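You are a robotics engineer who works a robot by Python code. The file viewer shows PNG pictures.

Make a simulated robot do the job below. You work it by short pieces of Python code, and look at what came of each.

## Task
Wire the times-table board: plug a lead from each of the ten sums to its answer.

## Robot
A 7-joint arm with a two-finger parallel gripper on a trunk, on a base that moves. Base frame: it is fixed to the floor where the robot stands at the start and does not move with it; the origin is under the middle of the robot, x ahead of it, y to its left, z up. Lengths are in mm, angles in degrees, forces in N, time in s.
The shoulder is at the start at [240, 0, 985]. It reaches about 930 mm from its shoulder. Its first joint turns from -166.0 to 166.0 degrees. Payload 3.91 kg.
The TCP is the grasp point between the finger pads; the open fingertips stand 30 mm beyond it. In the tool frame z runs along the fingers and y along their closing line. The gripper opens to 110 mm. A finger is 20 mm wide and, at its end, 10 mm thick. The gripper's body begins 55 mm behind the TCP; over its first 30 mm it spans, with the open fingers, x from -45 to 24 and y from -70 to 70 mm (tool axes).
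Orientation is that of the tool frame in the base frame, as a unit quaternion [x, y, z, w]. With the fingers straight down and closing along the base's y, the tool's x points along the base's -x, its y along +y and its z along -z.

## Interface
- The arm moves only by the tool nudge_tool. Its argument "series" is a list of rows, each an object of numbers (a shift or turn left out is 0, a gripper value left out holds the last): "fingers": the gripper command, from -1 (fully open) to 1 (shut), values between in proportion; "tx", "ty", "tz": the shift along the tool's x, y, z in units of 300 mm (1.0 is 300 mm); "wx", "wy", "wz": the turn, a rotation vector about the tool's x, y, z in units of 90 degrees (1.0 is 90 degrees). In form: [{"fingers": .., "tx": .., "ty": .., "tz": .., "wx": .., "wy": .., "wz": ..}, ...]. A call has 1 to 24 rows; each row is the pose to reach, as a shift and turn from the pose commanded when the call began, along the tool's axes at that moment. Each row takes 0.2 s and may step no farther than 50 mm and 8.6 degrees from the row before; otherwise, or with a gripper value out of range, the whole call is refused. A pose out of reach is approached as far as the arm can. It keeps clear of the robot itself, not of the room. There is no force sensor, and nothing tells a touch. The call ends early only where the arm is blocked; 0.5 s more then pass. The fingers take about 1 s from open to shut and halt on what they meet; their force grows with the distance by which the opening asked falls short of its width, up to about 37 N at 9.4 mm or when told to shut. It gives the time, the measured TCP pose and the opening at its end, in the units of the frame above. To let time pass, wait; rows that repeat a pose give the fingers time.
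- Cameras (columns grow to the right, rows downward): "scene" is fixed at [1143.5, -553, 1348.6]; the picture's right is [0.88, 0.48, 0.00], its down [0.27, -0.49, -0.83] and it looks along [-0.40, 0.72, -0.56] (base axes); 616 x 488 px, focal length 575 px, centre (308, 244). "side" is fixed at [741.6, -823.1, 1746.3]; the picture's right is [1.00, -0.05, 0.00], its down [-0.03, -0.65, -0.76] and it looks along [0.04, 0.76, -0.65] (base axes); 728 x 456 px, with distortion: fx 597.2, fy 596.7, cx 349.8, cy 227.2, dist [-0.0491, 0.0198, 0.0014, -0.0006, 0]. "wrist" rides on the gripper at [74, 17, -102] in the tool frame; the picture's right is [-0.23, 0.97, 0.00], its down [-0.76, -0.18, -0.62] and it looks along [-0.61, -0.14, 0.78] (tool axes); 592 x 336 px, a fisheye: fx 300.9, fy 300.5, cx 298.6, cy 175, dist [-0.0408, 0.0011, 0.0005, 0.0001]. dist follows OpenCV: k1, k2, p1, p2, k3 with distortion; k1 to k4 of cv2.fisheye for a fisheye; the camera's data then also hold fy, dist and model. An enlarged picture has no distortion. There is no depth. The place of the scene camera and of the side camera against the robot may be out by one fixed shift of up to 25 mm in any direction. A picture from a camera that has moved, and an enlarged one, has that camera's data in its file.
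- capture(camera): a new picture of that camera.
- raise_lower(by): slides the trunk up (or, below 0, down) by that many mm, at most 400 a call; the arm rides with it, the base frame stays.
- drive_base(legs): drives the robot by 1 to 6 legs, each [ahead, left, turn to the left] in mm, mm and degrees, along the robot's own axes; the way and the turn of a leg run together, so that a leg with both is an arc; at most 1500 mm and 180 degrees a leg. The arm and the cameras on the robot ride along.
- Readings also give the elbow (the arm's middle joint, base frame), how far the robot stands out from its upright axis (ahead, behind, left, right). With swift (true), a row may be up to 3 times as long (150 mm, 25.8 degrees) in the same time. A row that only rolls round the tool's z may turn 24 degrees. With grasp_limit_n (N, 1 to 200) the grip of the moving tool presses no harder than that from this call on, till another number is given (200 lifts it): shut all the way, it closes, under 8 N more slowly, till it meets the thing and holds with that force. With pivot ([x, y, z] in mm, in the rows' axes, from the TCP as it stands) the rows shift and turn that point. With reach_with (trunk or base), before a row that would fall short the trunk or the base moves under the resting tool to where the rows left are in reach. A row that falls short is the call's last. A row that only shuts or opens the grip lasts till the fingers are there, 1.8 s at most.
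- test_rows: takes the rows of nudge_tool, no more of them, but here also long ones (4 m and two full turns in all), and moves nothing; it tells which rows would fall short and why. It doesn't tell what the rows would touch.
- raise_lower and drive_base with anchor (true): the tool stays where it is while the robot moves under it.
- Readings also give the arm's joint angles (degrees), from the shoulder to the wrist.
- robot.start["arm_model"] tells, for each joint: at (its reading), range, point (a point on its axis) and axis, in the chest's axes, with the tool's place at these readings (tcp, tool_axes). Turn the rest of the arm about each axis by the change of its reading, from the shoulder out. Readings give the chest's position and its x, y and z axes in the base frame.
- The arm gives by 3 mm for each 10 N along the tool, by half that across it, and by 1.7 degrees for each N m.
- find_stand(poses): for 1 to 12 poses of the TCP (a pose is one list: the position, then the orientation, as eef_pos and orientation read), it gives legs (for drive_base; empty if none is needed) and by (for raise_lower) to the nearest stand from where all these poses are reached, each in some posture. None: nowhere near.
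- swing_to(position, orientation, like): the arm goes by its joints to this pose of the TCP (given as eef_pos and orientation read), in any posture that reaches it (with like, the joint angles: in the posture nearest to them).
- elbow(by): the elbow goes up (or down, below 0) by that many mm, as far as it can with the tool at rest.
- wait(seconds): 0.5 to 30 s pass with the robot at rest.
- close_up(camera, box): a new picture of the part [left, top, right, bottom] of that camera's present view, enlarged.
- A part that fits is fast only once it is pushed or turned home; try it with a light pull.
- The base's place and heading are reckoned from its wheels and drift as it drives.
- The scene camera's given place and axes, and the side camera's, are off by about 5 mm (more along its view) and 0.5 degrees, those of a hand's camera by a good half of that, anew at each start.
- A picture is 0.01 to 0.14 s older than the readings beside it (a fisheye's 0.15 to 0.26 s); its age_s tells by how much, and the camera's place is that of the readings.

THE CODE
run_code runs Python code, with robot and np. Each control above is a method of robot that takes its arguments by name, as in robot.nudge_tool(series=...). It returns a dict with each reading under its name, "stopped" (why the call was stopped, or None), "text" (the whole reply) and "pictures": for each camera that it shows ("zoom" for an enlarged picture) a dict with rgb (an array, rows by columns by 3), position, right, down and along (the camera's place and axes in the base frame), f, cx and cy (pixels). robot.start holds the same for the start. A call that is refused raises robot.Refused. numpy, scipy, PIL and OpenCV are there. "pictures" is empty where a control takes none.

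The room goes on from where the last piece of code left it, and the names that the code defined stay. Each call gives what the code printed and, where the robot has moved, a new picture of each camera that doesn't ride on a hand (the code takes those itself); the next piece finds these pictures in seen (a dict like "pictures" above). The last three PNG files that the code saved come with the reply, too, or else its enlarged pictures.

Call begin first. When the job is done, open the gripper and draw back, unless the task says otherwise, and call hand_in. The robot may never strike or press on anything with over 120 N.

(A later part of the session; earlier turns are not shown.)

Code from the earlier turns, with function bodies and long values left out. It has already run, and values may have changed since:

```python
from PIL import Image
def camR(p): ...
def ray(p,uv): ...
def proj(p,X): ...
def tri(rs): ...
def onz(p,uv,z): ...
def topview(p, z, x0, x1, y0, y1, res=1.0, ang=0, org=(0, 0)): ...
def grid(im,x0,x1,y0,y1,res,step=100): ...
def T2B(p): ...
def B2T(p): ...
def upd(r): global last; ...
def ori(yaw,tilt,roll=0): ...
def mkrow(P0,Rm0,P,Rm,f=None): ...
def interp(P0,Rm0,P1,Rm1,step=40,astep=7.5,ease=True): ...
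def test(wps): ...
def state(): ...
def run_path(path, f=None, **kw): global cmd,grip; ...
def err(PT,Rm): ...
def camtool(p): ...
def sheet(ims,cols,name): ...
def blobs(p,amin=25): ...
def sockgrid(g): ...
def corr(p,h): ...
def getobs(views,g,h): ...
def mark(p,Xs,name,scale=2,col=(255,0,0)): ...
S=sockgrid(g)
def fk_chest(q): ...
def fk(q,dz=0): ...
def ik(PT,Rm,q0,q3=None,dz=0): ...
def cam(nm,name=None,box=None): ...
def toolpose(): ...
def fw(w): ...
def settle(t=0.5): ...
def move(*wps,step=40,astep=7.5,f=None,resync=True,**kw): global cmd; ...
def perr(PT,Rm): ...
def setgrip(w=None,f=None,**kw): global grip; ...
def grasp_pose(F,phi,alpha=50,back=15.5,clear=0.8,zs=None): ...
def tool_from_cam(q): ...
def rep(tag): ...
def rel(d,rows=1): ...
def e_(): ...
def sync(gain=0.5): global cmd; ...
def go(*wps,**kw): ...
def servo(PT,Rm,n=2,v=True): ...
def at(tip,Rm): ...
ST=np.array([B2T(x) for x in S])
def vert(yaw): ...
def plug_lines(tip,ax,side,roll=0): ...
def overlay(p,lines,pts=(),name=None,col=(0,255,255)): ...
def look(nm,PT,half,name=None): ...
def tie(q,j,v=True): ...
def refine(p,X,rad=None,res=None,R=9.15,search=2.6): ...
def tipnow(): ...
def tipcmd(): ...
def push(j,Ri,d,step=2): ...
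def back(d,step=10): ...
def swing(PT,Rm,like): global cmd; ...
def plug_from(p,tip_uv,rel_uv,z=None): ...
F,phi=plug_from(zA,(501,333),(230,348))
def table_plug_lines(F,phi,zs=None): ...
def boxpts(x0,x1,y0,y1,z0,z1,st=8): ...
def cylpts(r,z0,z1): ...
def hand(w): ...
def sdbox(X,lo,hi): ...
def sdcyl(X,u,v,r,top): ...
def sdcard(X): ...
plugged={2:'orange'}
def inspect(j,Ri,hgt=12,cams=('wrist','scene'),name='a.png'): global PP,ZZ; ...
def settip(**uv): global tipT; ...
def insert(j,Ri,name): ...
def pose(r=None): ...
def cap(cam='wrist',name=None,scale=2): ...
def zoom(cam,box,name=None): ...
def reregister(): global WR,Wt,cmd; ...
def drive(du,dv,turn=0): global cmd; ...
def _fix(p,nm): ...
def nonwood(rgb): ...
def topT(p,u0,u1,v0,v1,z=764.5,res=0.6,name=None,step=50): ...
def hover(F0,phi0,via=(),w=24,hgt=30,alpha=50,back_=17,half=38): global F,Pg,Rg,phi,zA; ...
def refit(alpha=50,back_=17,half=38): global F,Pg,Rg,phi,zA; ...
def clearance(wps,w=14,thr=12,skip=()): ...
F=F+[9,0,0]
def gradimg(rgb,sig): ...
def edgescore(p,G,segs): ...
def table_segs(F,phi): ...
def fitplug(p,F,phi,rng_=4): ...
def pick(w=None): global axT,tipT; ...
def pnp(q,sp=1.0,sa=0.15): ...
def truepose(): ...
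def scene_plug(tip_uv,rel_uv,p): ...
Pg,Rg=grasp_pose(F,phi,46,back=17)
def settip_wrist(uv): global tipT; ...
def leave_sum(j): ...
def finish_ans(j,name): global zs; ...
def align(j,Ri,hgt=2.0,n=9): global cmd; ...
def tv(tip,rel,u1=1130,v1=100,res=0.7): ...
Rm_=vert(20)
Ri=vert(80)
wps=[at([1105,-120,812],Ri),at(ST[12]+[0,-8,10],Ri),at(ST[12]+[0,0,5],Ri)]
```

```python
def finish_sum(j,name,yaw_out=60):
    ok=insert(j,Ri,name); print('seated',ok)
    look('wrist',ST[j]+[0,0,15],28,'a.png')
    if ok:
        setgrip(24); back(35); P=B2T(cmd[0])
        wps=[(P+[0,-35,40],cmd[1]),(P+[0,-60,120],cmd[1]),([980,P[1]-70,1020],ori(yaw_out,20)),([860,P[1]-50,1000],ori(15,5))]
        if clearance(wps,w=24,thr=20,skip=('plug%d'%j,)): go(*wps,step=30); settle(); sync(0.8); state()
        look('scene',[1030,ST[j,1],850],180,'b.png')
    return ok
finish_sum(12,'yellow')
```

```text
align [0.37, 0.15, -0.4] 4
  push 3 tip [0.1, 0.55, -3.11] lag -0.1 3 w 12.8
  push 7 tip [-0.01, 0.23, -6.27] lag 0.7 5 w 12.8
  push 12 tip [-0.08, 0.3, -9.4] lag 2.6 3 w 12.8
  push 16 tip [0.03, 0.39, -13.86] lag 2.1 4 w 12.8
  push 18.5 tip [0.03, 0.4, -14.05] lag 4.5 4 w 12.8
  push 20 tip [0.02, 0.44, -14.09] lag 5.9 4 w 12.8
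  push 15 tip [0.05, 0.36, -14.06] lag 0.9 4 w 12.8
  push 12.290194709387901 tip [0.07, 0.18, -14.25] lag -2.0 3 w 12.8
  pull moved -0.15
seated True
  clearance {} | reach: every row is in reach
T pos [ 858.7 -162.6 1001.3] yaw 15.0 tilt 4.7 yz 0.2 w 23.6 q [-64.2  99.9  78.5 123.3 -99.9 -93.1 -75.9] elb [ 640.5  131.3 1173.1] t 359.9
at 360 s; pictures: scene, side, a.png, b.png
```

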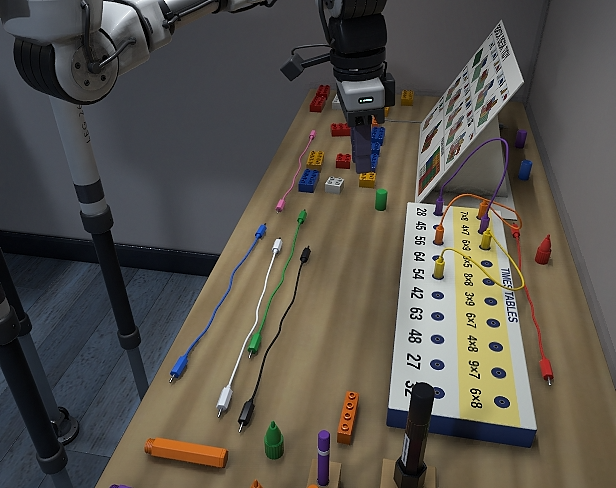

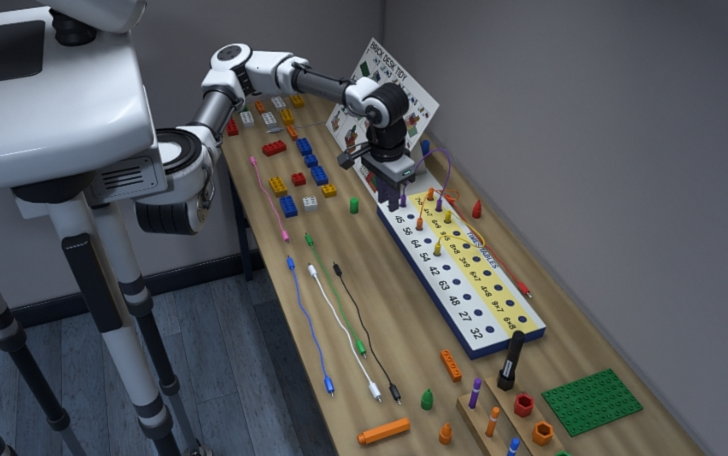

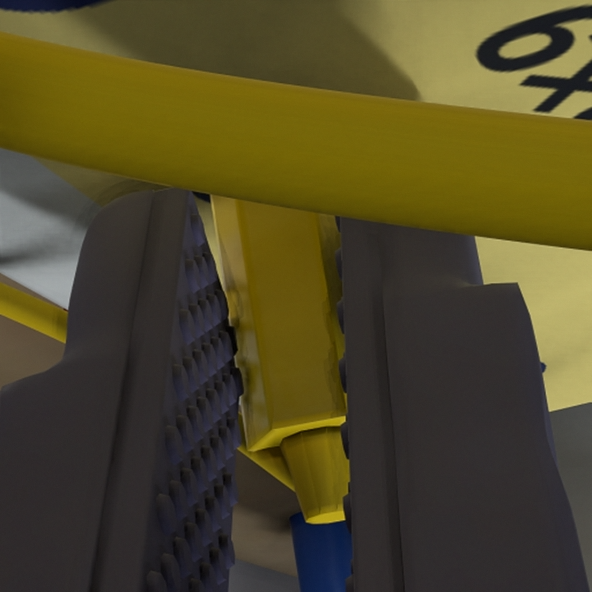

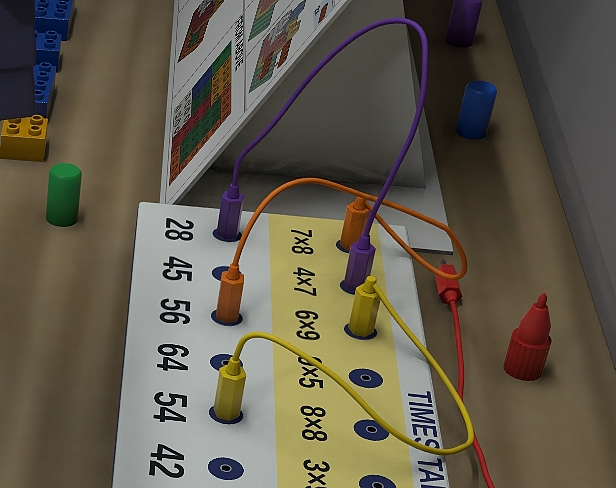

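```python
hover([770,-88],91,via=[([800,-150,950],ori(-40,-20))],w=28)
```

```text
clearance {('fing', 'table'): (1.3, 0.97)} | reach: every row is in reach
  servo [-0.91, -0.08, -0.87] [0.04, -0.35, 0.47] 1
T pos [ 770.5 -123.2  815.6] yaw -89.3 tilt -49.7 yz -0.1 w 27.7 q [ -35.5  103.1  126.   129.1  -80.8 -103.7   -4.1] elb [ 762.9    7.8 1167.3] t 365.4
  fit F [770.6 -87.5] phi 89.6 score 0.68
  edge F [771.8 -87.5] phi 88.1
at 365 s; pictures: scene, side, a.png
```

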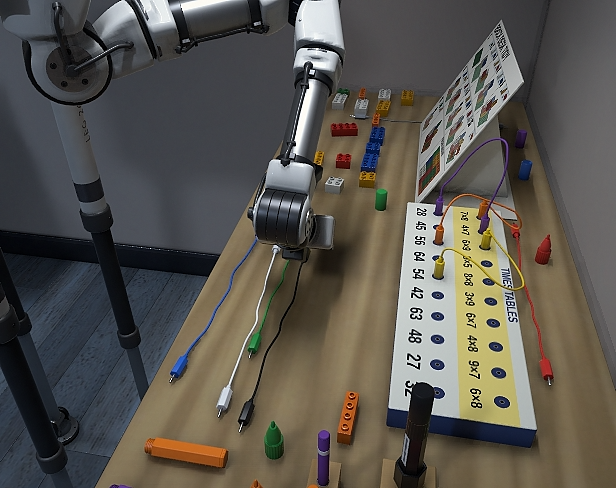

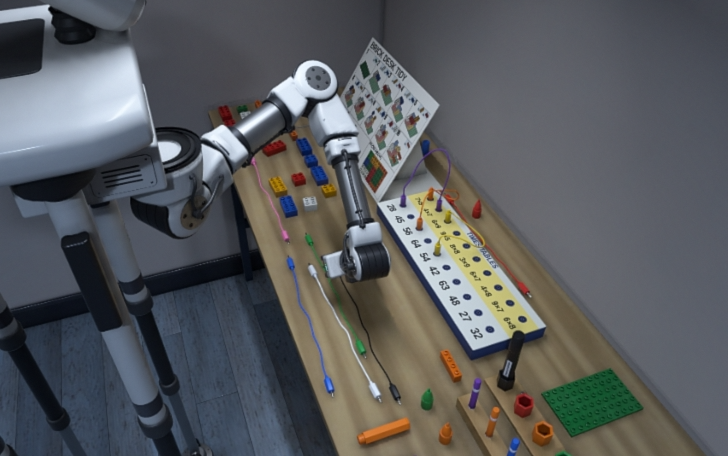

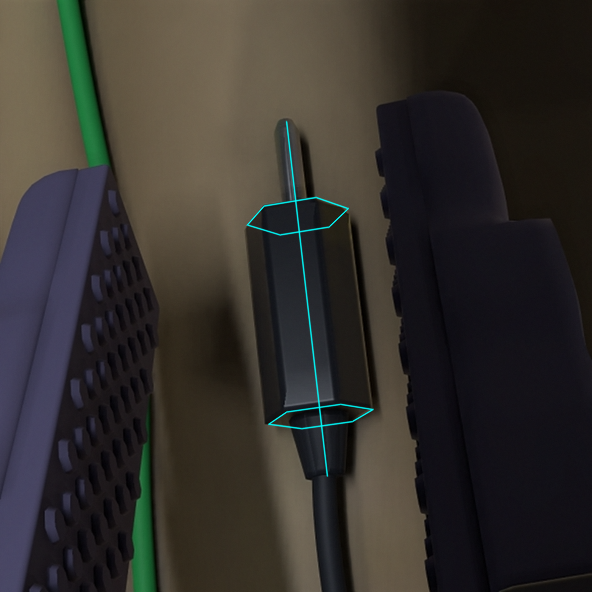

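```python
pick(21); Image.open('a.png').save('c.png')
Ri=vert(-25)
wps=[at(F+[3,14,25],Rg),at([800,-20,840],ori(-85,-25)),at([825,40,860],ori(-65,10)),at([890,10,860],vert(-35)),at([950,-12,830],Ri)]
if clearance(wps+[at(ST[1]+[0,0,12],Ri),at(ST[1]+[0,0,-14],Ri)],thr=15,skip=('table',)):
    go(wps[0],step=10); go(*wps[1:],step=25,astep=6); settle(); sync(0.9)
    go(at(ST[1]+[0,0,12],Ri),step=12); settle(); sync(0.5); state(); inspect(1,Ri)
```

```text
picked w 12.9 pose err [ 1.2 -2.4 -1.3] 0 shift -2.0 tipT [15.4  0.6 49.8] ax [0.644, -0.002, 0.765]
  clearance {('fing', 'board'): (5.4, 0.97), ('fing', 'plug0'): (14.3, 0.97)} | reach: every row is in reach
T pos [972.7 -16.6 854. ] yaw -25.1 tilt 39.5 yz -0.1 w 12.9 q [-84.7  83.4  98.3 112.  -77.7 -45.5  -4.9] elb [ 526.4  181.2 1051.1] t 378.7
  tie [0.7, 0.5] 9.16
   wrist pred tip [291.3, 238.4] px/mm 8.6
  no tie
   scene pred tip [302.8, 313.7] px/mm 7.2
  pred tip rel [-0.66, -1.67, 10.4] 5
at 379 s; pictures: scene, side, c.png, a.png, b.png
```

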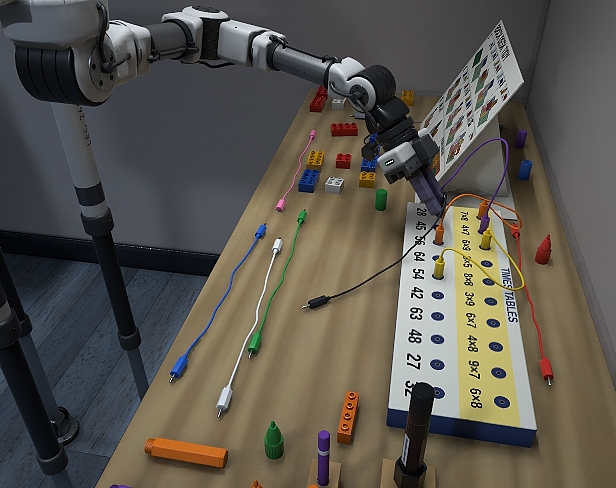

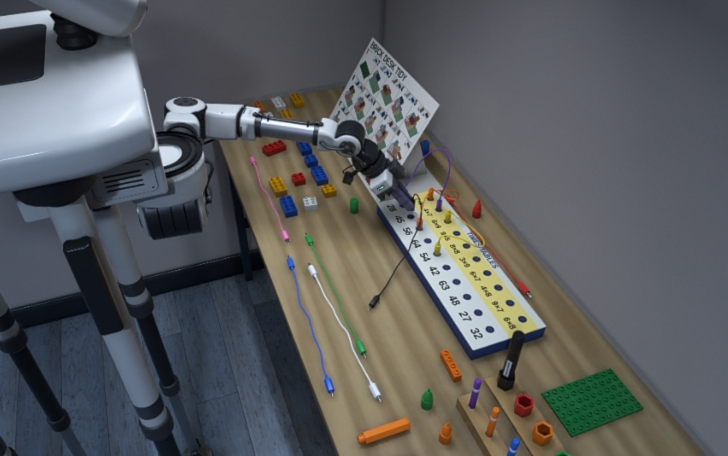

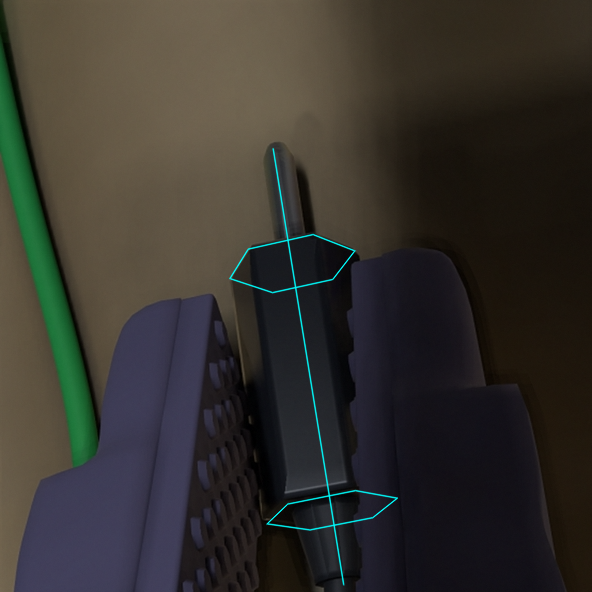

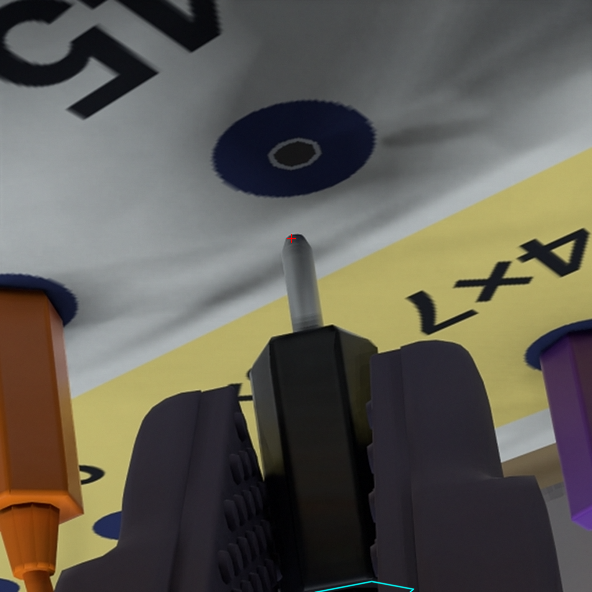

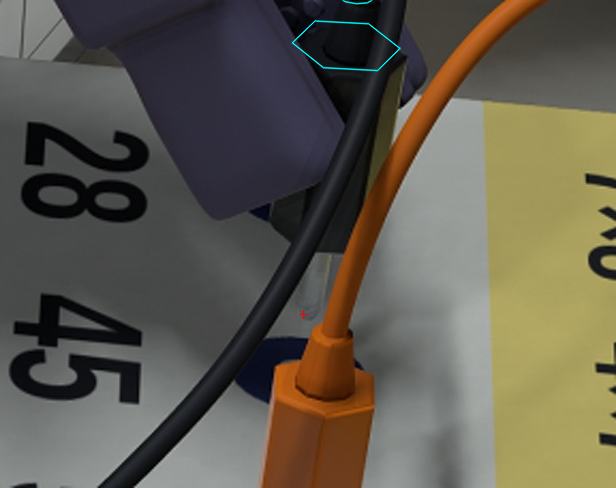

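```python
settip(wrist=(295,236),scene=(309,317))
finish_ans(1,'black')
```

```text
tipT [15.4  0.6 49.8] -> [15.1  1.  50.6] [0.07, 0.07]
  align [1.27, -0.14, 0.48] 5
  align [0.19, -0.32, 0.53] 5
  push 3 tip [-0.13, 0.07, -1.89] lag 1.1 5 w 12.9
  push 7 tip [0.02, 0.12, -6.02] lag 1.0 5 w 12.9
  push 12 tip [0.27, 0.12, -9.19] lag 2.8 5 w 12.9
  push 16 tip [0.54, 0.03, -13.19] lag 2.8 3 w 12.9
  push 18.5 tip [0.56, 0.04, -14.05] lag 4.5 3 w 12.9
  push 20 tip [0.45, 0.1, -14.01] lag 6.0 3 w 12.9
  push 15 tip [0.47, 0.09, -14.05] lag 0.9 3 w 12.9
  push 12.209542819658918 tip [0.28, 0.19, -13.94] lag -1.7 3 w 12.9
  pull moved 0.07
seated True
T pos [829.8  26.6 961. ] yaw 10.1 tilt 9.8 yz -0.1 w 23.8 q [-93.6 107.9  88.4 124.3 -99.2 -74.  -41.8] elb [ 467.9  173.3 1206.5] t 397.4
at 397 s; pictures: scene, side, a.png, b.png
```

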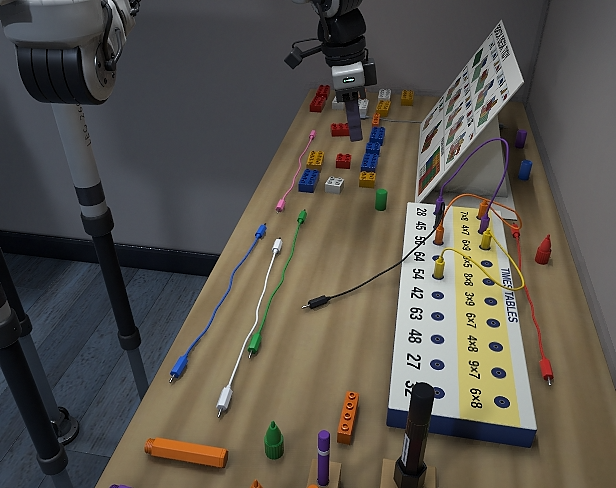

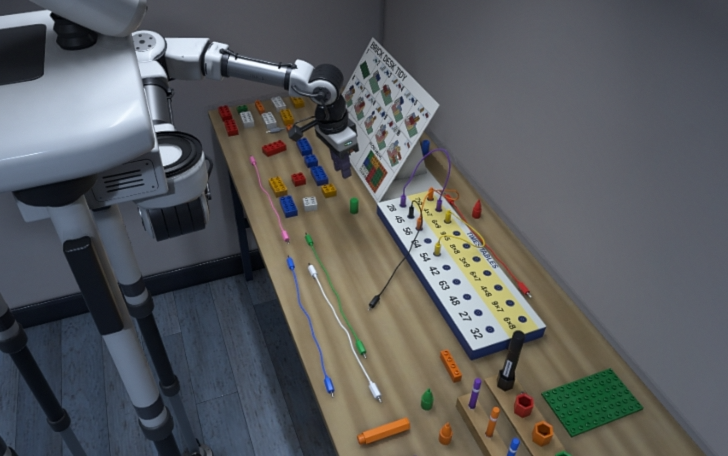

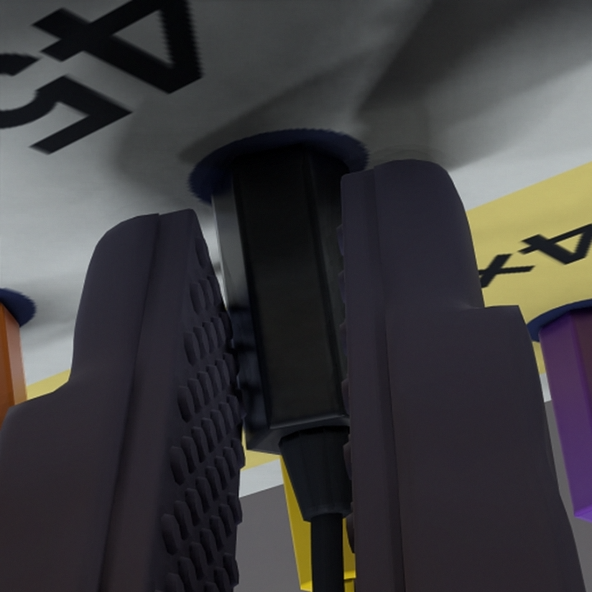

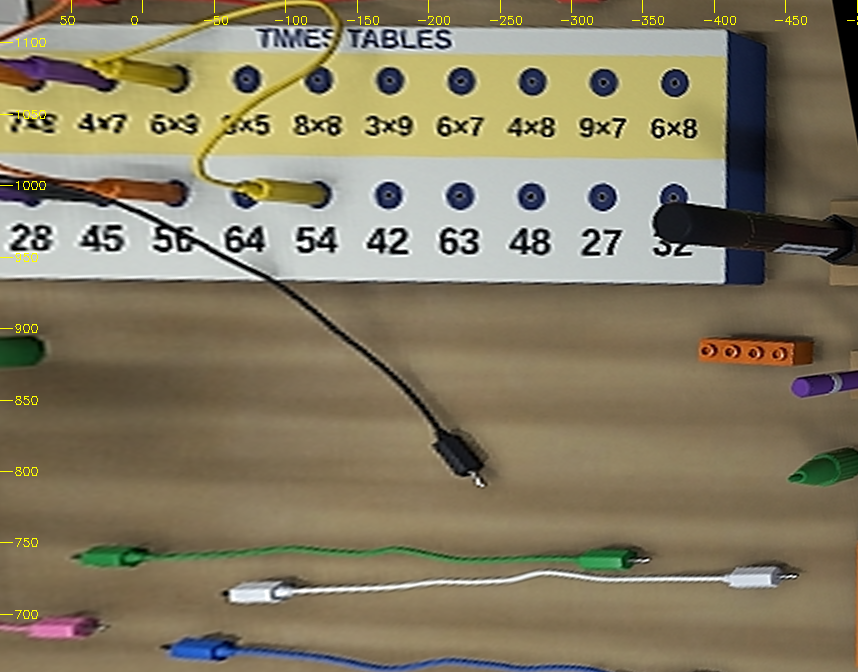

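```python
F0,ph0=tv((483,486),(438,433))
hover(F0,ph0,via=[([820,-180,930],ori(35,-25))],w=28)
```

```text
tv [ 800.5 -229. ] -139.7 48.7
  clearance {('fing', 'table'): (1.3, 0.96)} | reach: every row is in reach
  servo [1.28, -1.81, -3.24] [0.11, 0.11, -0.0] 0
T pos [ 827.1 -206.4  817.1] yaw 40.4 tilt -50.0 yz 0.2 w 27.9 q [ -57.9   83.4  106.3   99.3 -130.4  -84.7  -75.3] elb [ 674.2  111.6 1046.6] t 402.0
  fit F [ 800.  -231.7] phi -141.8 score 0.66
  edge F [ 800.4 -232.1] phi -140.3
at 402 s; pictures: scene, side, a.png
```

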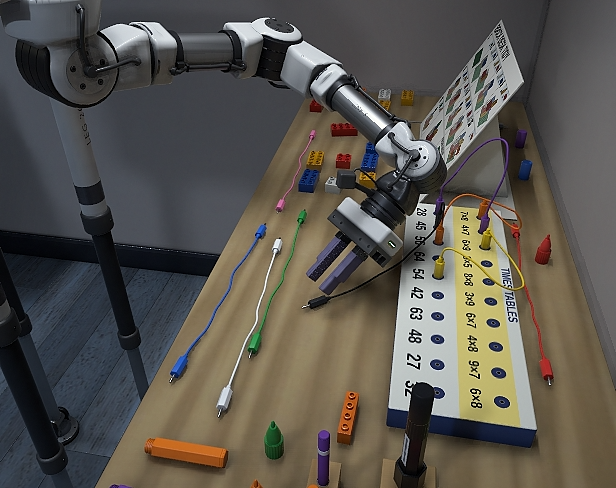

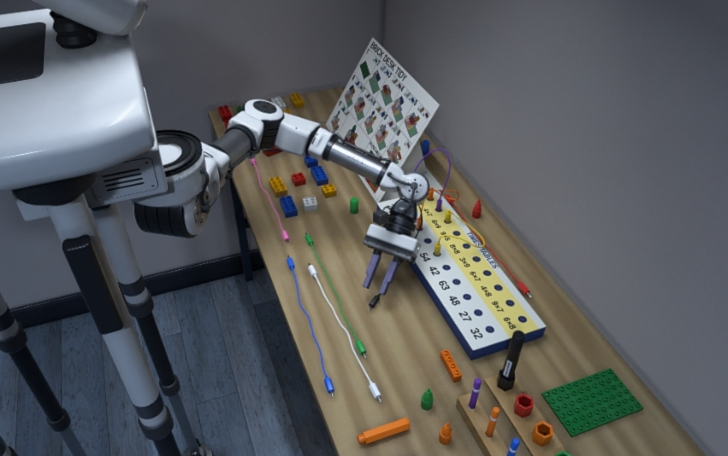

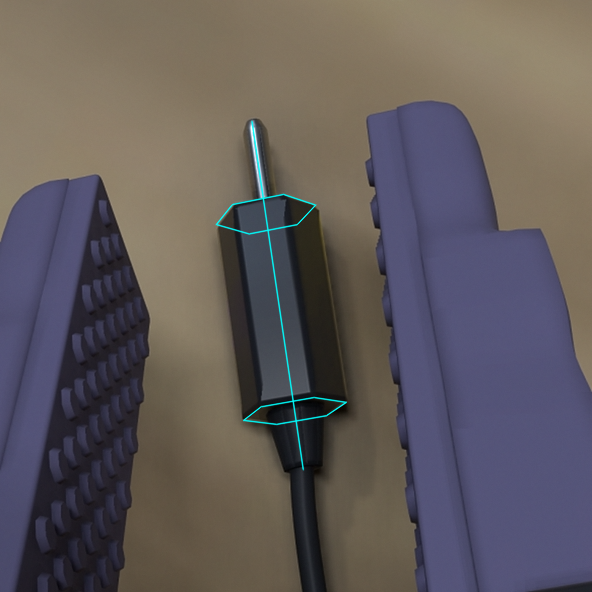

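```python
def tie(q,j,v=False):
    try: rr=refine(q,S[j],res=0.1)
    except Exception: rr=None
    if rr is None: return q
    d=rr[0]-proj(q,S[j])[0]; q=dict(q); q['cx']+=d[0]; q['cy']+=d[1]
    return q
go((Pg+[0,0,20],Rg),step=8); settle(); sync(0.5)
pick(25); Image.open('a.png').save('c.png')
Rm_=vert(15)
wps=[at(F+[0,0,25],Rg),at([840,-200,850],ori(35,-20)),at([890,-175,865],ori(25,15)),at([940,-175,850],Rm_)]
if clearance(wps,thr=15,skip=('table',)):
    go(wps[0],step=10); go(*wps[1:],step=25,astep=6); settle(); sync(0.8); state(); inspect(5,Rm_)
```

```text
picked w 12.7 pose err [ 0.8 -0.3  1. ] 0 shift -0.8 tipT [13.   0.7 50.7] ax [0.642, 0.0, 0.767]
  clearance {} | reach: every row is in reach
T pos [ 917.1 -182.1  898.8] yaw 14.6 tilt 40.1 yz -0.2 w 12.7 q [ -57.3  106.3  105.1  134.9  -49.2  -73.4 -105.1] elb [ 673.4  101.1 1187.5] t 413.6
   wrist pred tip [287.6, 233.8] px/mm 8.7
   scene pred tip [302.5, 308.5] px/mm 7.3
  pred tip rel [-51.08, 35.48, 57.05] 13
at 414 s; pictures: scene, side, c.png, a.png, b.png
```

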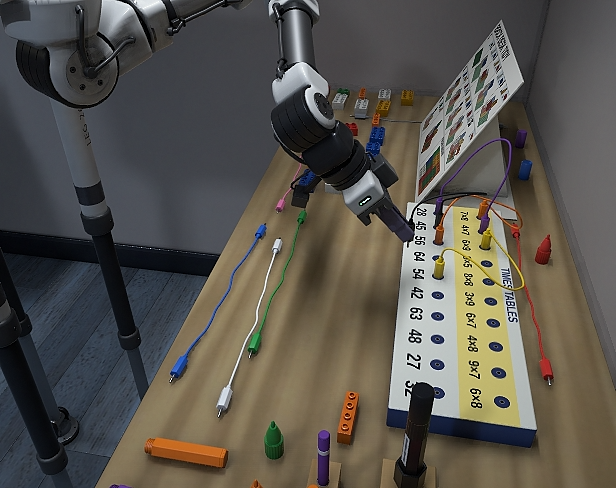

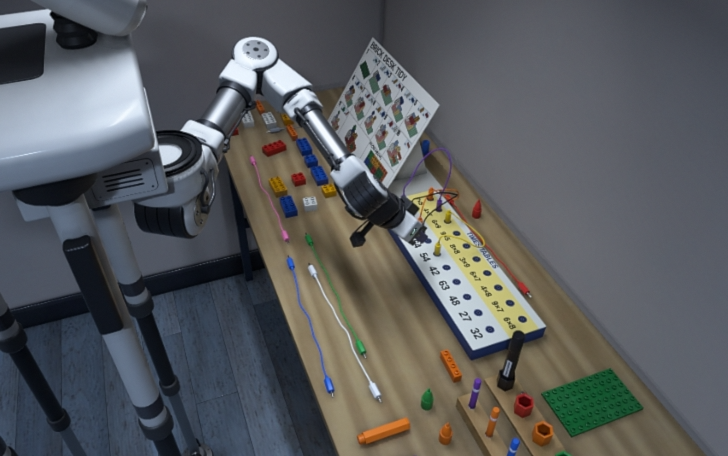

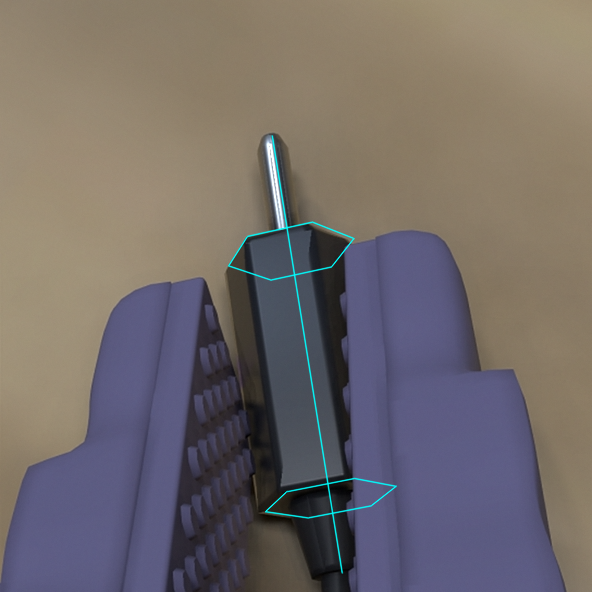

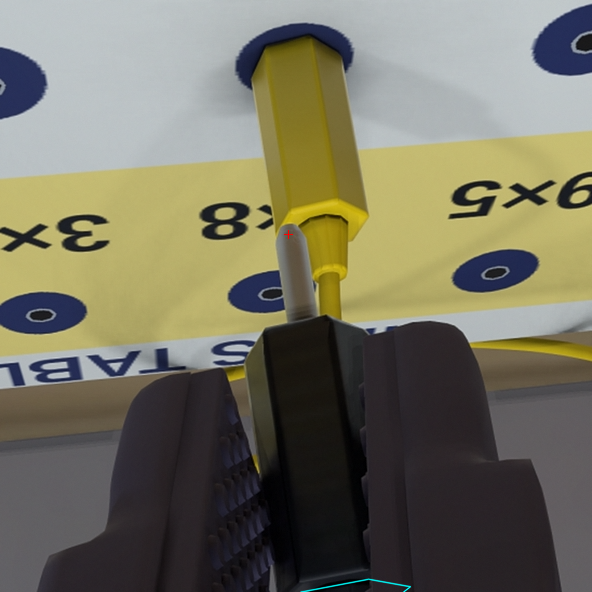

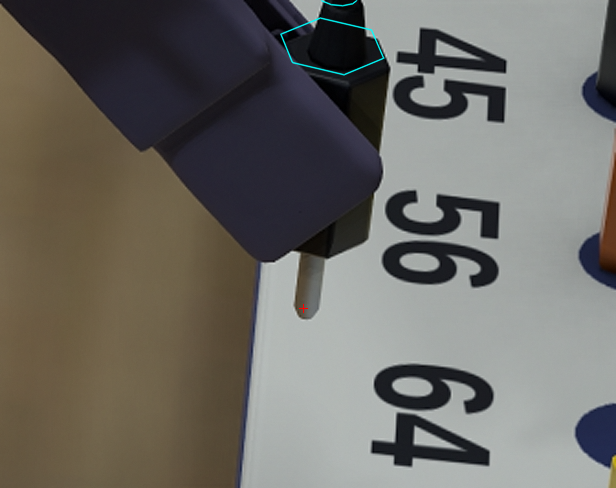

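```python
settip(wrist=(290,225),scene=(305,317))
Ri=vert(80)
wps=[at([960,-190,950],vert(40)),at([1040,-170,975],vert(70)),at([1066,-135,920],Ri),at(ST[13]+[0,-4,60],Ri)]
if clearance(wps+[at(ST[13]+[0,0,-14],Ri)],thr=25):
    go(*wps,step=25,astep=6); settle(); sync(0.9); go(at(ST[13]+[0,0,8],Ri),step=12); settle(); sync(0.5); state()
    cam('wrist','b.png'); inspect(13,Ri,cams=('wrist',)); look('side',[1050,-90,860],170,'c.png')
```

```text
tipT [13.   0.6 50.7] -> [13.5  0.9 52.2] [0.15, 0.15]
  clearance {('fing', 'board'): (5.6, 0.97)} | reach: every row is in reach
T pos [1064.1 -139.9  852.9] yaw 80.3 tilt 39.7 yz -0.4 w 12.7 q [ -28.4   93.2  108.6   78.2  -66.8  -98.7 -131.7] elb [ 783.6  -30.7 1115.1] t 419.7
   wrist pred tip [290.0, 238.2] px/mm 8.7
  pred tip rel [1.34, 0.6, 8.09] 3
at 420 s; pictures: scene, side, b.png, a.png, c.png
```

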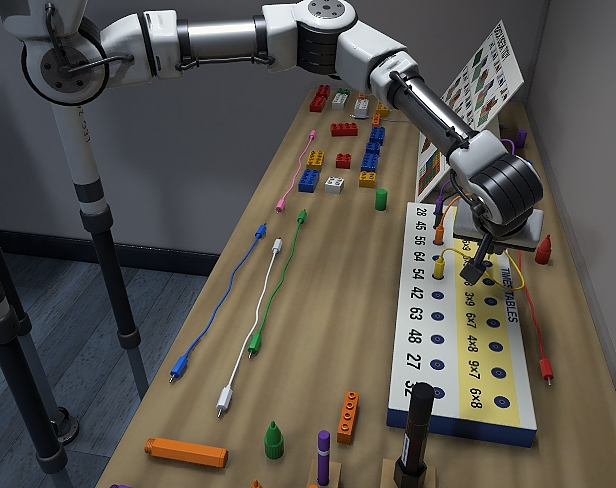

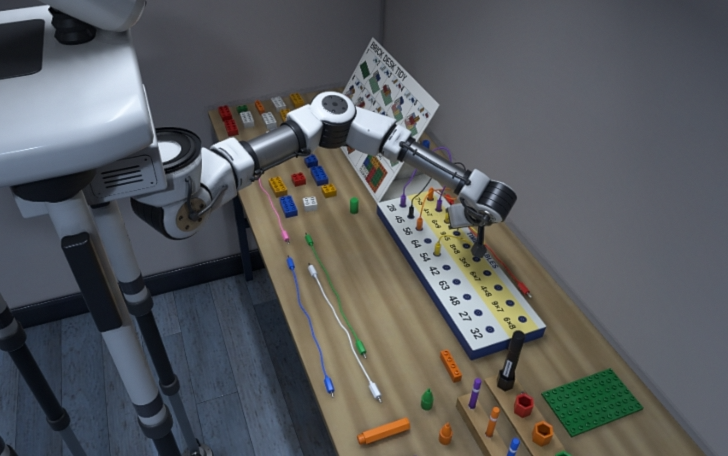

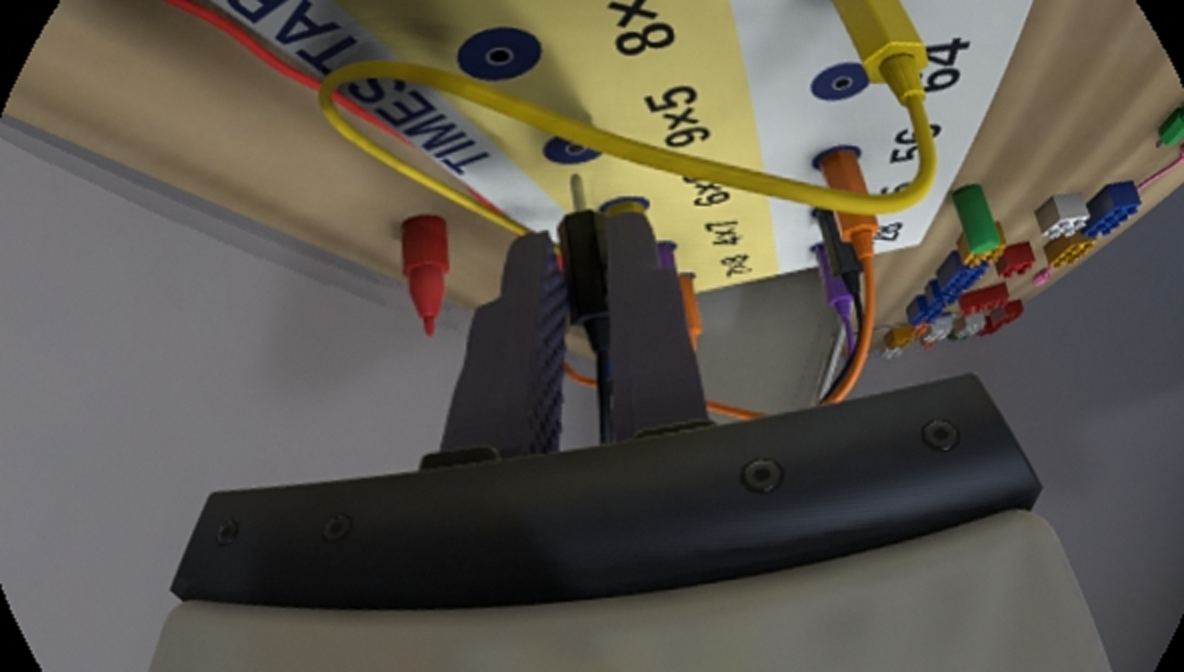

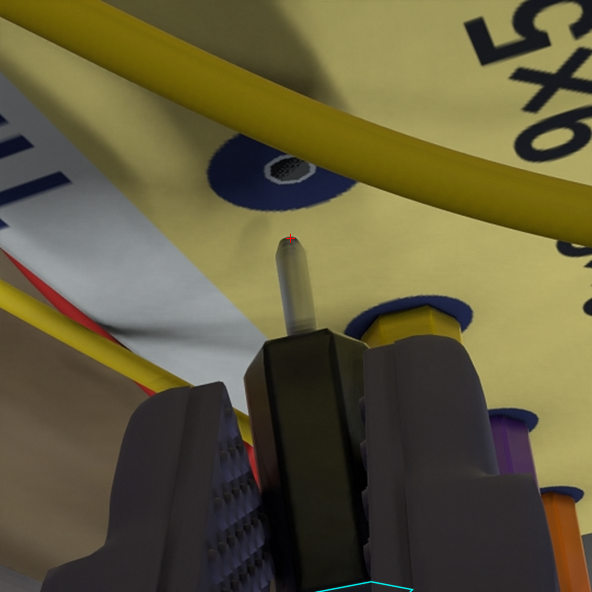

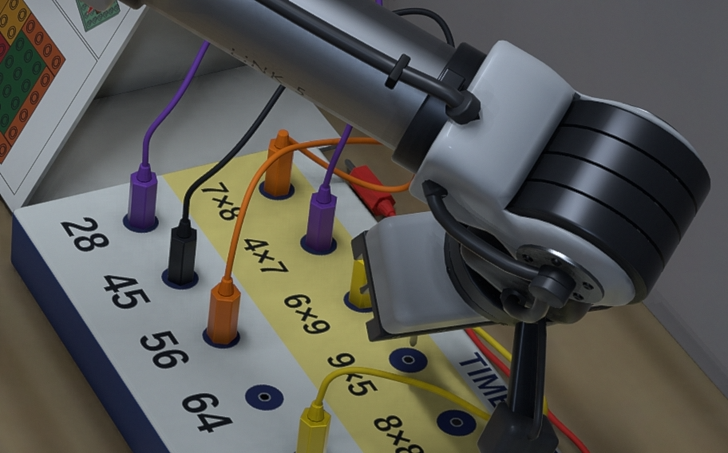

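```python
finish_sum(13,'black')
```

```text
align [0.09, -1.27, 1.36] 2
  align [0.15, -1.24, 0.36] 2
  align [-0.03, -0.18, 0.2] 2
  push 3 tip [-0.18, -0.38, -2.09] lag 0.9 3 w 12.7
  push 7 tip [-0.23, -0.23, -4.43] lag 2.6 3 w 12.7
stuck high
seated False
at 426 s; pictures: scene, side, a.png
```

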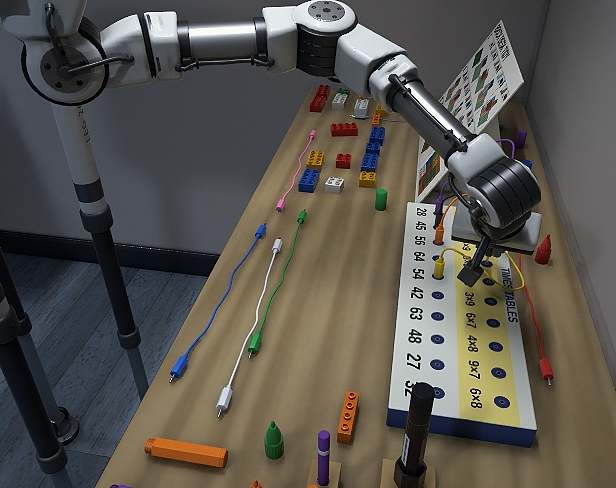

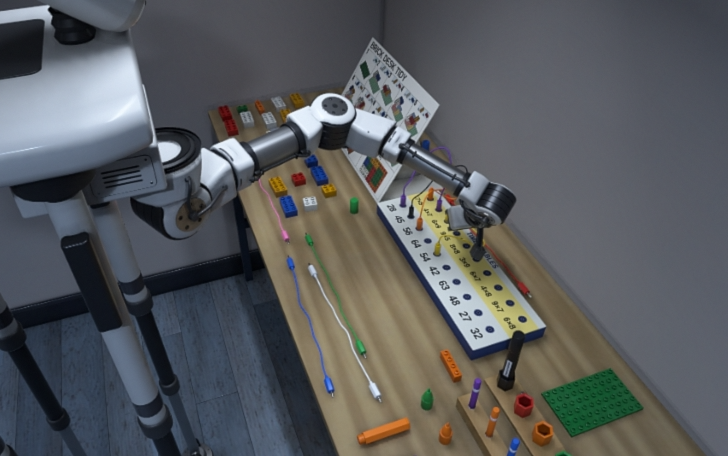

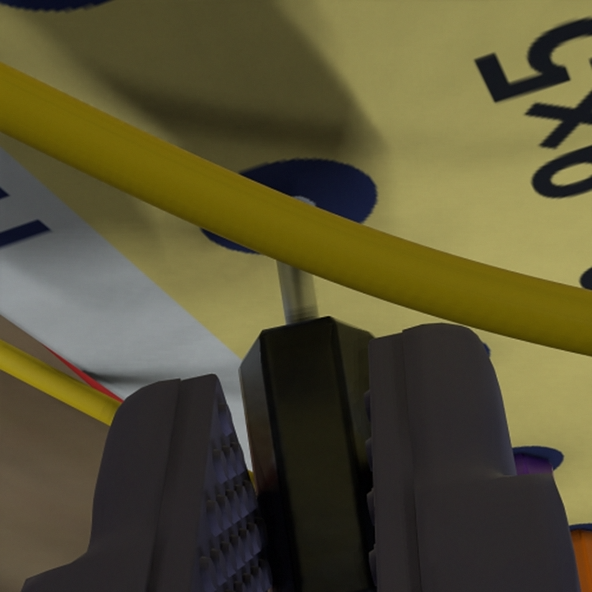

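```python
def insert(j,Ri,name):
    if not align(j,Ri): print('not aligned'); return False
    e=push(j,Ri,3.5)
    if e[2]>-1.2: print('not entering'); go(at(ST[j]+[0,0,3],Ri)); return False
    e=push(j,Ri,7.5)
    if e[2]>-3.3: print('stuck high'); go(at(ST[j]+[0,0,3],Ri)); return False
    prev=e[2]
    for d in (12,16,18.5,20,21.5):
        e=push(j,Ri,d)
        if e[2]+d>7.5: break
        if d>=20 and e[2]<-13.4 and prev-e[2]<0.25: break
        prev=e[2]
    home=e[2]
    push(j,Ri,15); e=push(j,Ri,round(-home-1.8,1)); print('  pull moved %.2f'%(e[2]-home))
    go(at(ST[j]+[0,0,home],Ri)); settle()
    plugged[j]=name
    return home<-13.2 and e[2]-home<0.4
finish_sum(13,'black')
```

```text
align [-0.35, 0.68, 0.87] 2
  align [-0.16, -0.34, -0.18] 2
  push 3.5 tip [-0.33, -0.21, -3.16] lag 0.3 3 w 12.7
  push 7.5 tip [-0.33, -0.04, -7.38] lag 0.1 3 w 12.7
  push 12 tip [-0.38, -0.2, -8.99] lag 3.0 3 w 12.7
  push 16 tip [-0.32, -0.19, -13.51] lag 2.5 4 w 12.7
  push 18.5 tip [-0.28, -0.19, -13.93] lag 4.6 3 w 12.7
  push 20 tip [-0.32, -0.16, -13.94] lag 6.1 3 w 12.7
  push 15 tip [-0.33, 0.03, -13.98] lag 1.0 4 w 12.7
  push 12.1 tip [-0.33, 0.06, -13.99] lag -1.9 5 w 12.7
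  pull moved -0.05
seated True
  clearance {} | reach: every row is in reach
T pos [ 857.6 -213.8  998.9] yaw 15.0 tilt 4.7 yz -0.2 w 23.9 q [-56.9  98.9  80.1 123.8 -98.2 -92.5 -83.4] elb [ 678.9  104.1 1175.6] t 445.3
at 445 s; pictures: scene, side, a.png, b.png
```

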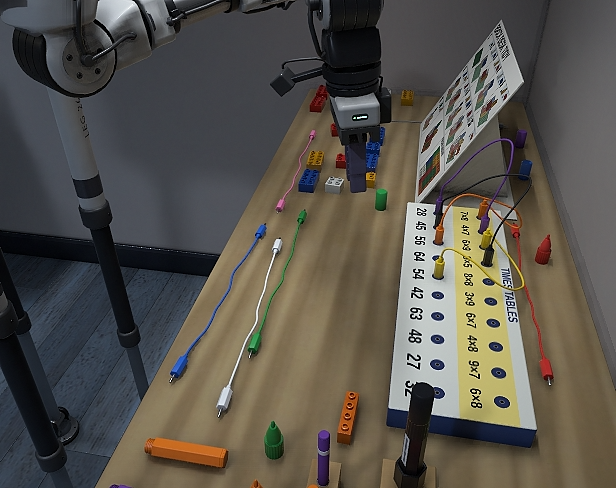

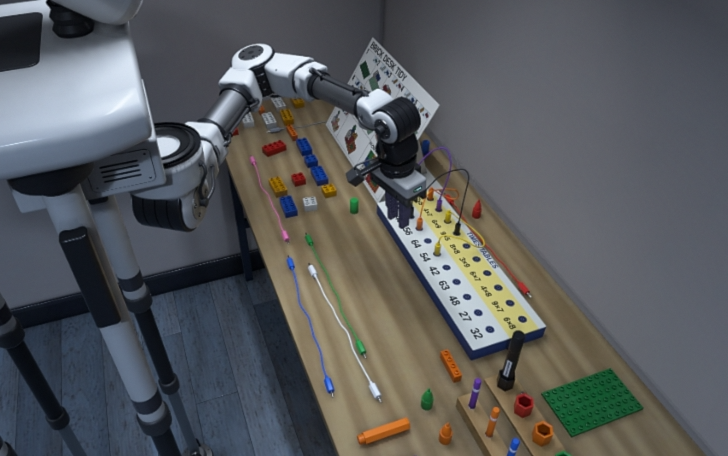

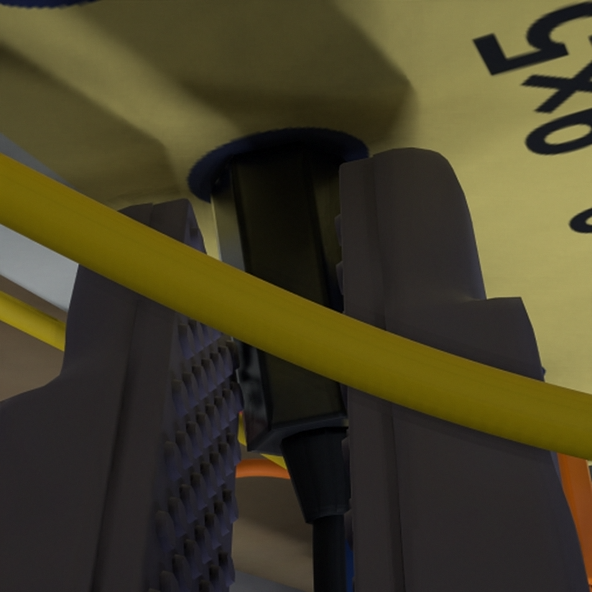

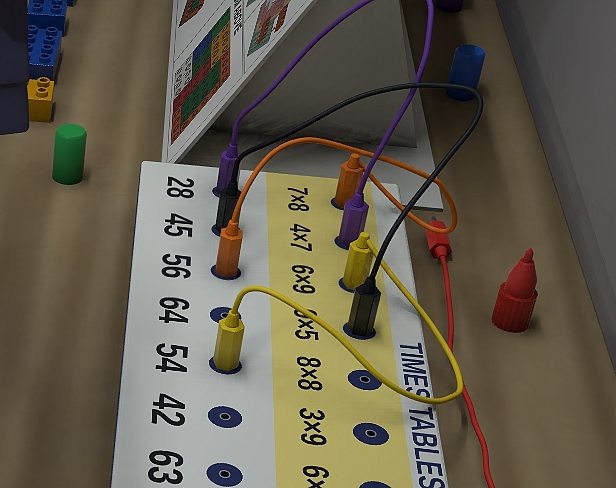

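```python
hover([740,33],90,via=[([780,-80,950],ori(-40,-20))],w=28)
```

```text
clearance {('fing', 'table'): (1.3, 0.97)} | reach: every row is in reach
  servo [1.35, 2.15, 1.33] [0.41, -0.41, 0.28] 0
T pos [739.3  -1.8 817.9] yaw -90.0 tilt -49.8 yz -0.2 w 27.9 q [ -58.6  102.7  129.9  136.6  -61.2 -103.4    7.4] elb [ 667.   116.3 1174.2] t 451.1
  fit F [741.9  31.9] phi 88.5 score 0.70
  edge F [742.   31.3] phi 90.0
at 451 s; pictures: scene, side, a.png
```

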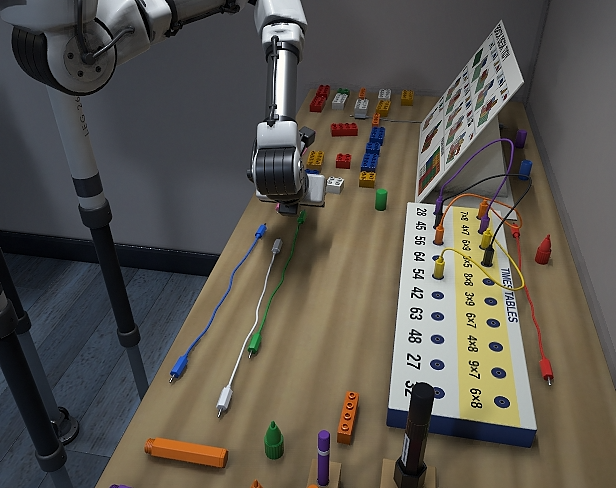

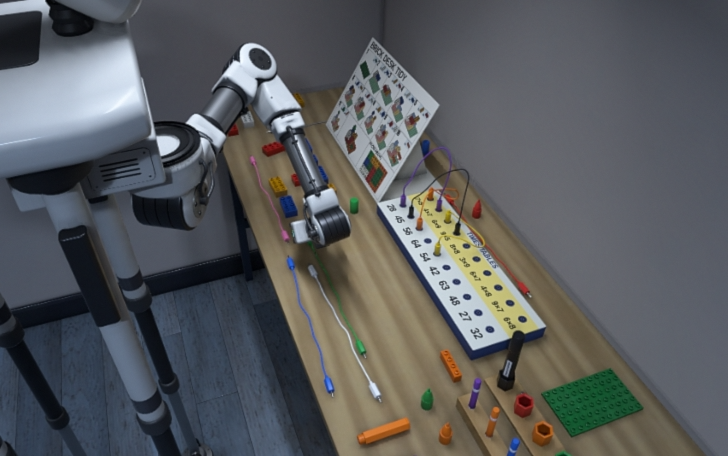

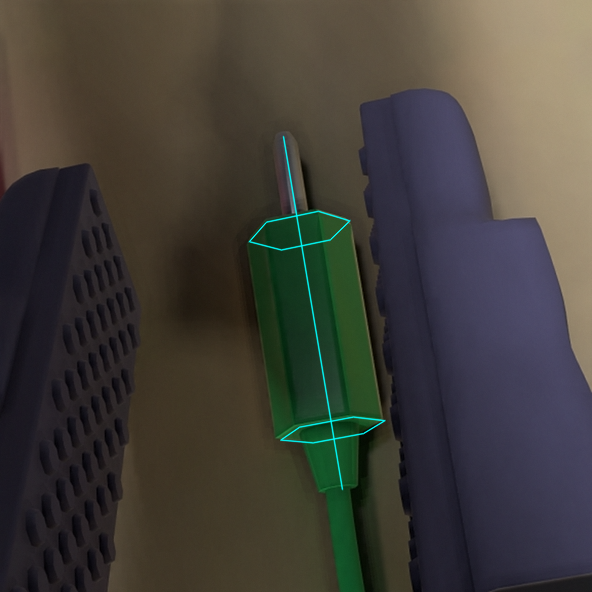

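```python
go((Pg+[0,0,20],Rg),step=8); settle(); sync(0.5)
pick(25); Image.open('a.png').save('c.png')
def to_answer(j,yaw,wps):
    global Ri
    Ri=vert(yaw)
    wps=[at(F+14*np.array([np.cos(np.radians(phi)),np.sin(np.radians(phi)),0])+[0,0,25],Rg)]+wps+[at(ST[j]+[-40*np.cos(np.radians(yaw)),-40*np.sin(np.radians(yaw)),35],Ri)]
    if clearance(wps+[at(ST[j]+[0,0,12],Ri),at(ST[j]+[0,0,-14],Ri)],thr=15,skip=('table',)):
        go(wps[0],step=10); go(*wps[1:],step=25,astep=6); settle(); sync(0.9)
        go(at(ST[j]+[0,0,14],Ri),step=12); settle(); sync(0.5); state(); inspect(j,Ri)
to_answer(3,-25,[at([790,50,840],ori(-85,-25)),at([830,10,870],ori(-65,10)),at([890,-60,870],vert(-35))])
```

```text
picked w 13.0 pose err [ 0.1 -0.2 -1.2] 0 shift -0.8 tipT [14.7  0.6 49.1] ax [0.644, -0.003, 0.765]
  clearance {('fing', 'board'): (4.2, 0.97), ('fing', 'plug2'): (14.3, 0.97)} | reach: every row is in reach
T pos [ 972.9 -109.6  855.9] yaw -24.9 tilt 39.9 yz 0.2 w 13.0 q [-78.3  74.8  97.4 118.4 -59.6 -52.9 -21.1] elb [ 561.   160.1 1018.2] t 465.3
   wrist pred tip [290.2, 239.0] px/mm 8.6
   scene pred tip [306.4, 308.0] px/mm 7.3
  pred tip rel [0.59, 0.14, 13.31] 6
at 465 s; pictures: scene, side, c.png, a.png, b.png
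```

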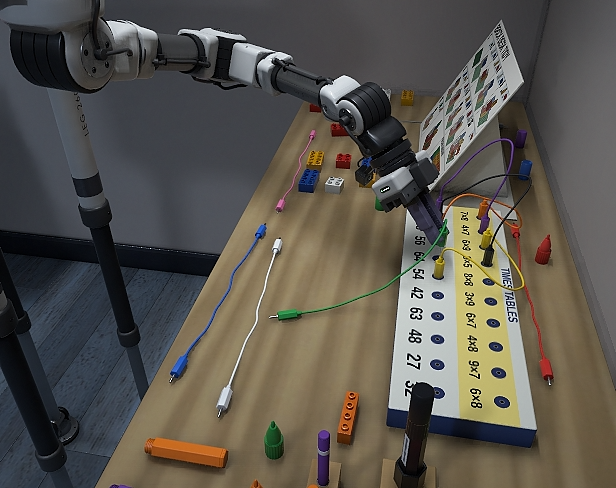

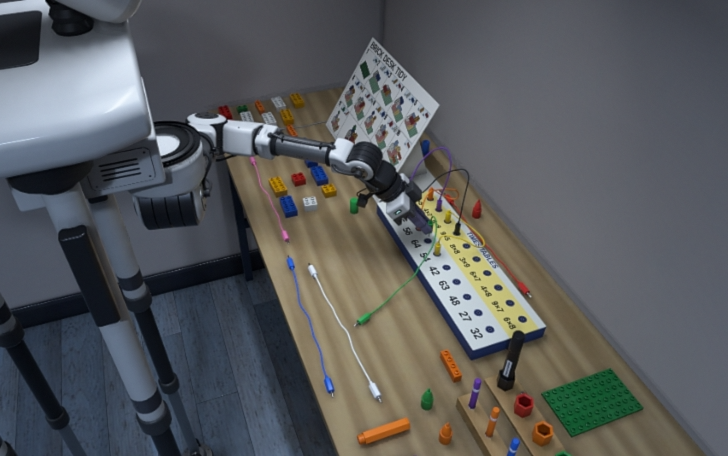

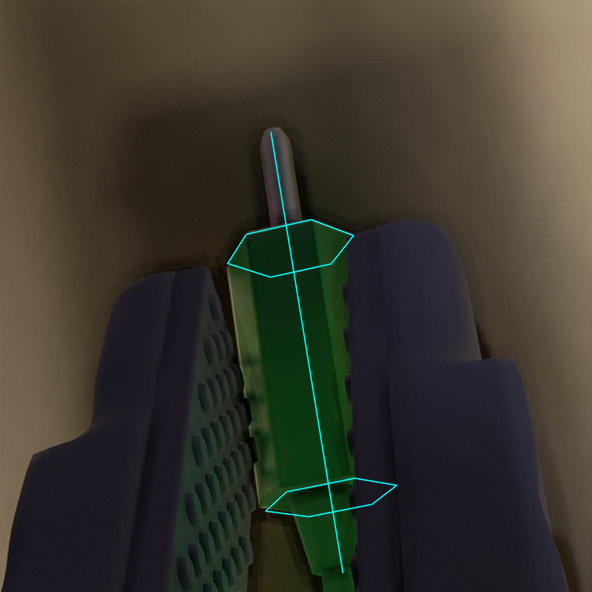

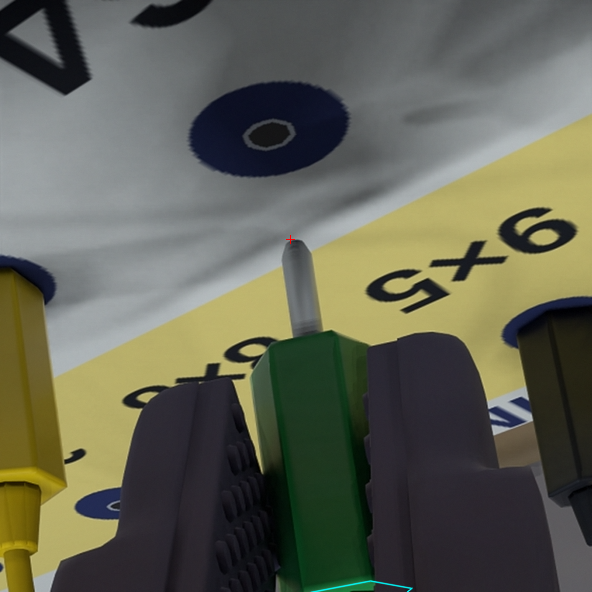

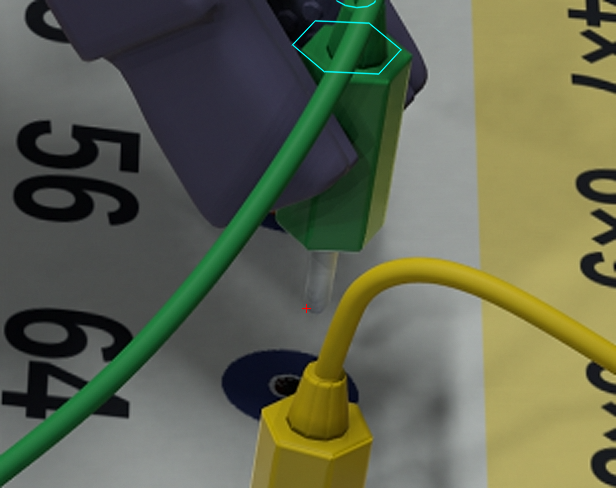

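```python
settip(wrist=(294,241),scene=(316,311))
finish_ans(3,'green')
```

```text
tipT [14.7  0.6 49.1] -> [14.   0.9 50.1] [0.09, 0.09]
  align [0.18, 0.38, 0.98] 6
  push 3.5 tip [0.0, 0.14, -2.66] lag 0.8 7 w 13.0
  push 7.5 tip [-0.04, 0.19, -6.19] lag 1.3 7 w 12.9
  push 12 tip [0.0, 0.23, -8.72] lag 3.3 6 w 12.9
  push 16 tip [0.05, 0.27, -12.28] lag 3.7 6 w 12.9
  push 18.5 tip [0.16, 0.29, -13.94] lag 4.6 6 w 12.9
  push 20 tip [0.18, 0.29, -13.93] lag 6.1 6 w 12.9
  push 15 tip [0.16, 0.3, -13.93] lag 1.1 6 w 12.9
  push 12.1 tip [0.1, 0.34, -13.92] lag -1.8 6 w 12.9
  pull moved 0.01
seated True
T pos [830.9 -68.6 958.5] yaw 10.0 tilt 10.1 yz -0.1 w 23.9 q [-82.7  95.1  83.1 131.5 -89.7 -86.6 -60. ] elb [ 540.5  179.7 1145.7] t 483.4
at 483 s; pictures: scene, side, a.png, b.png
```

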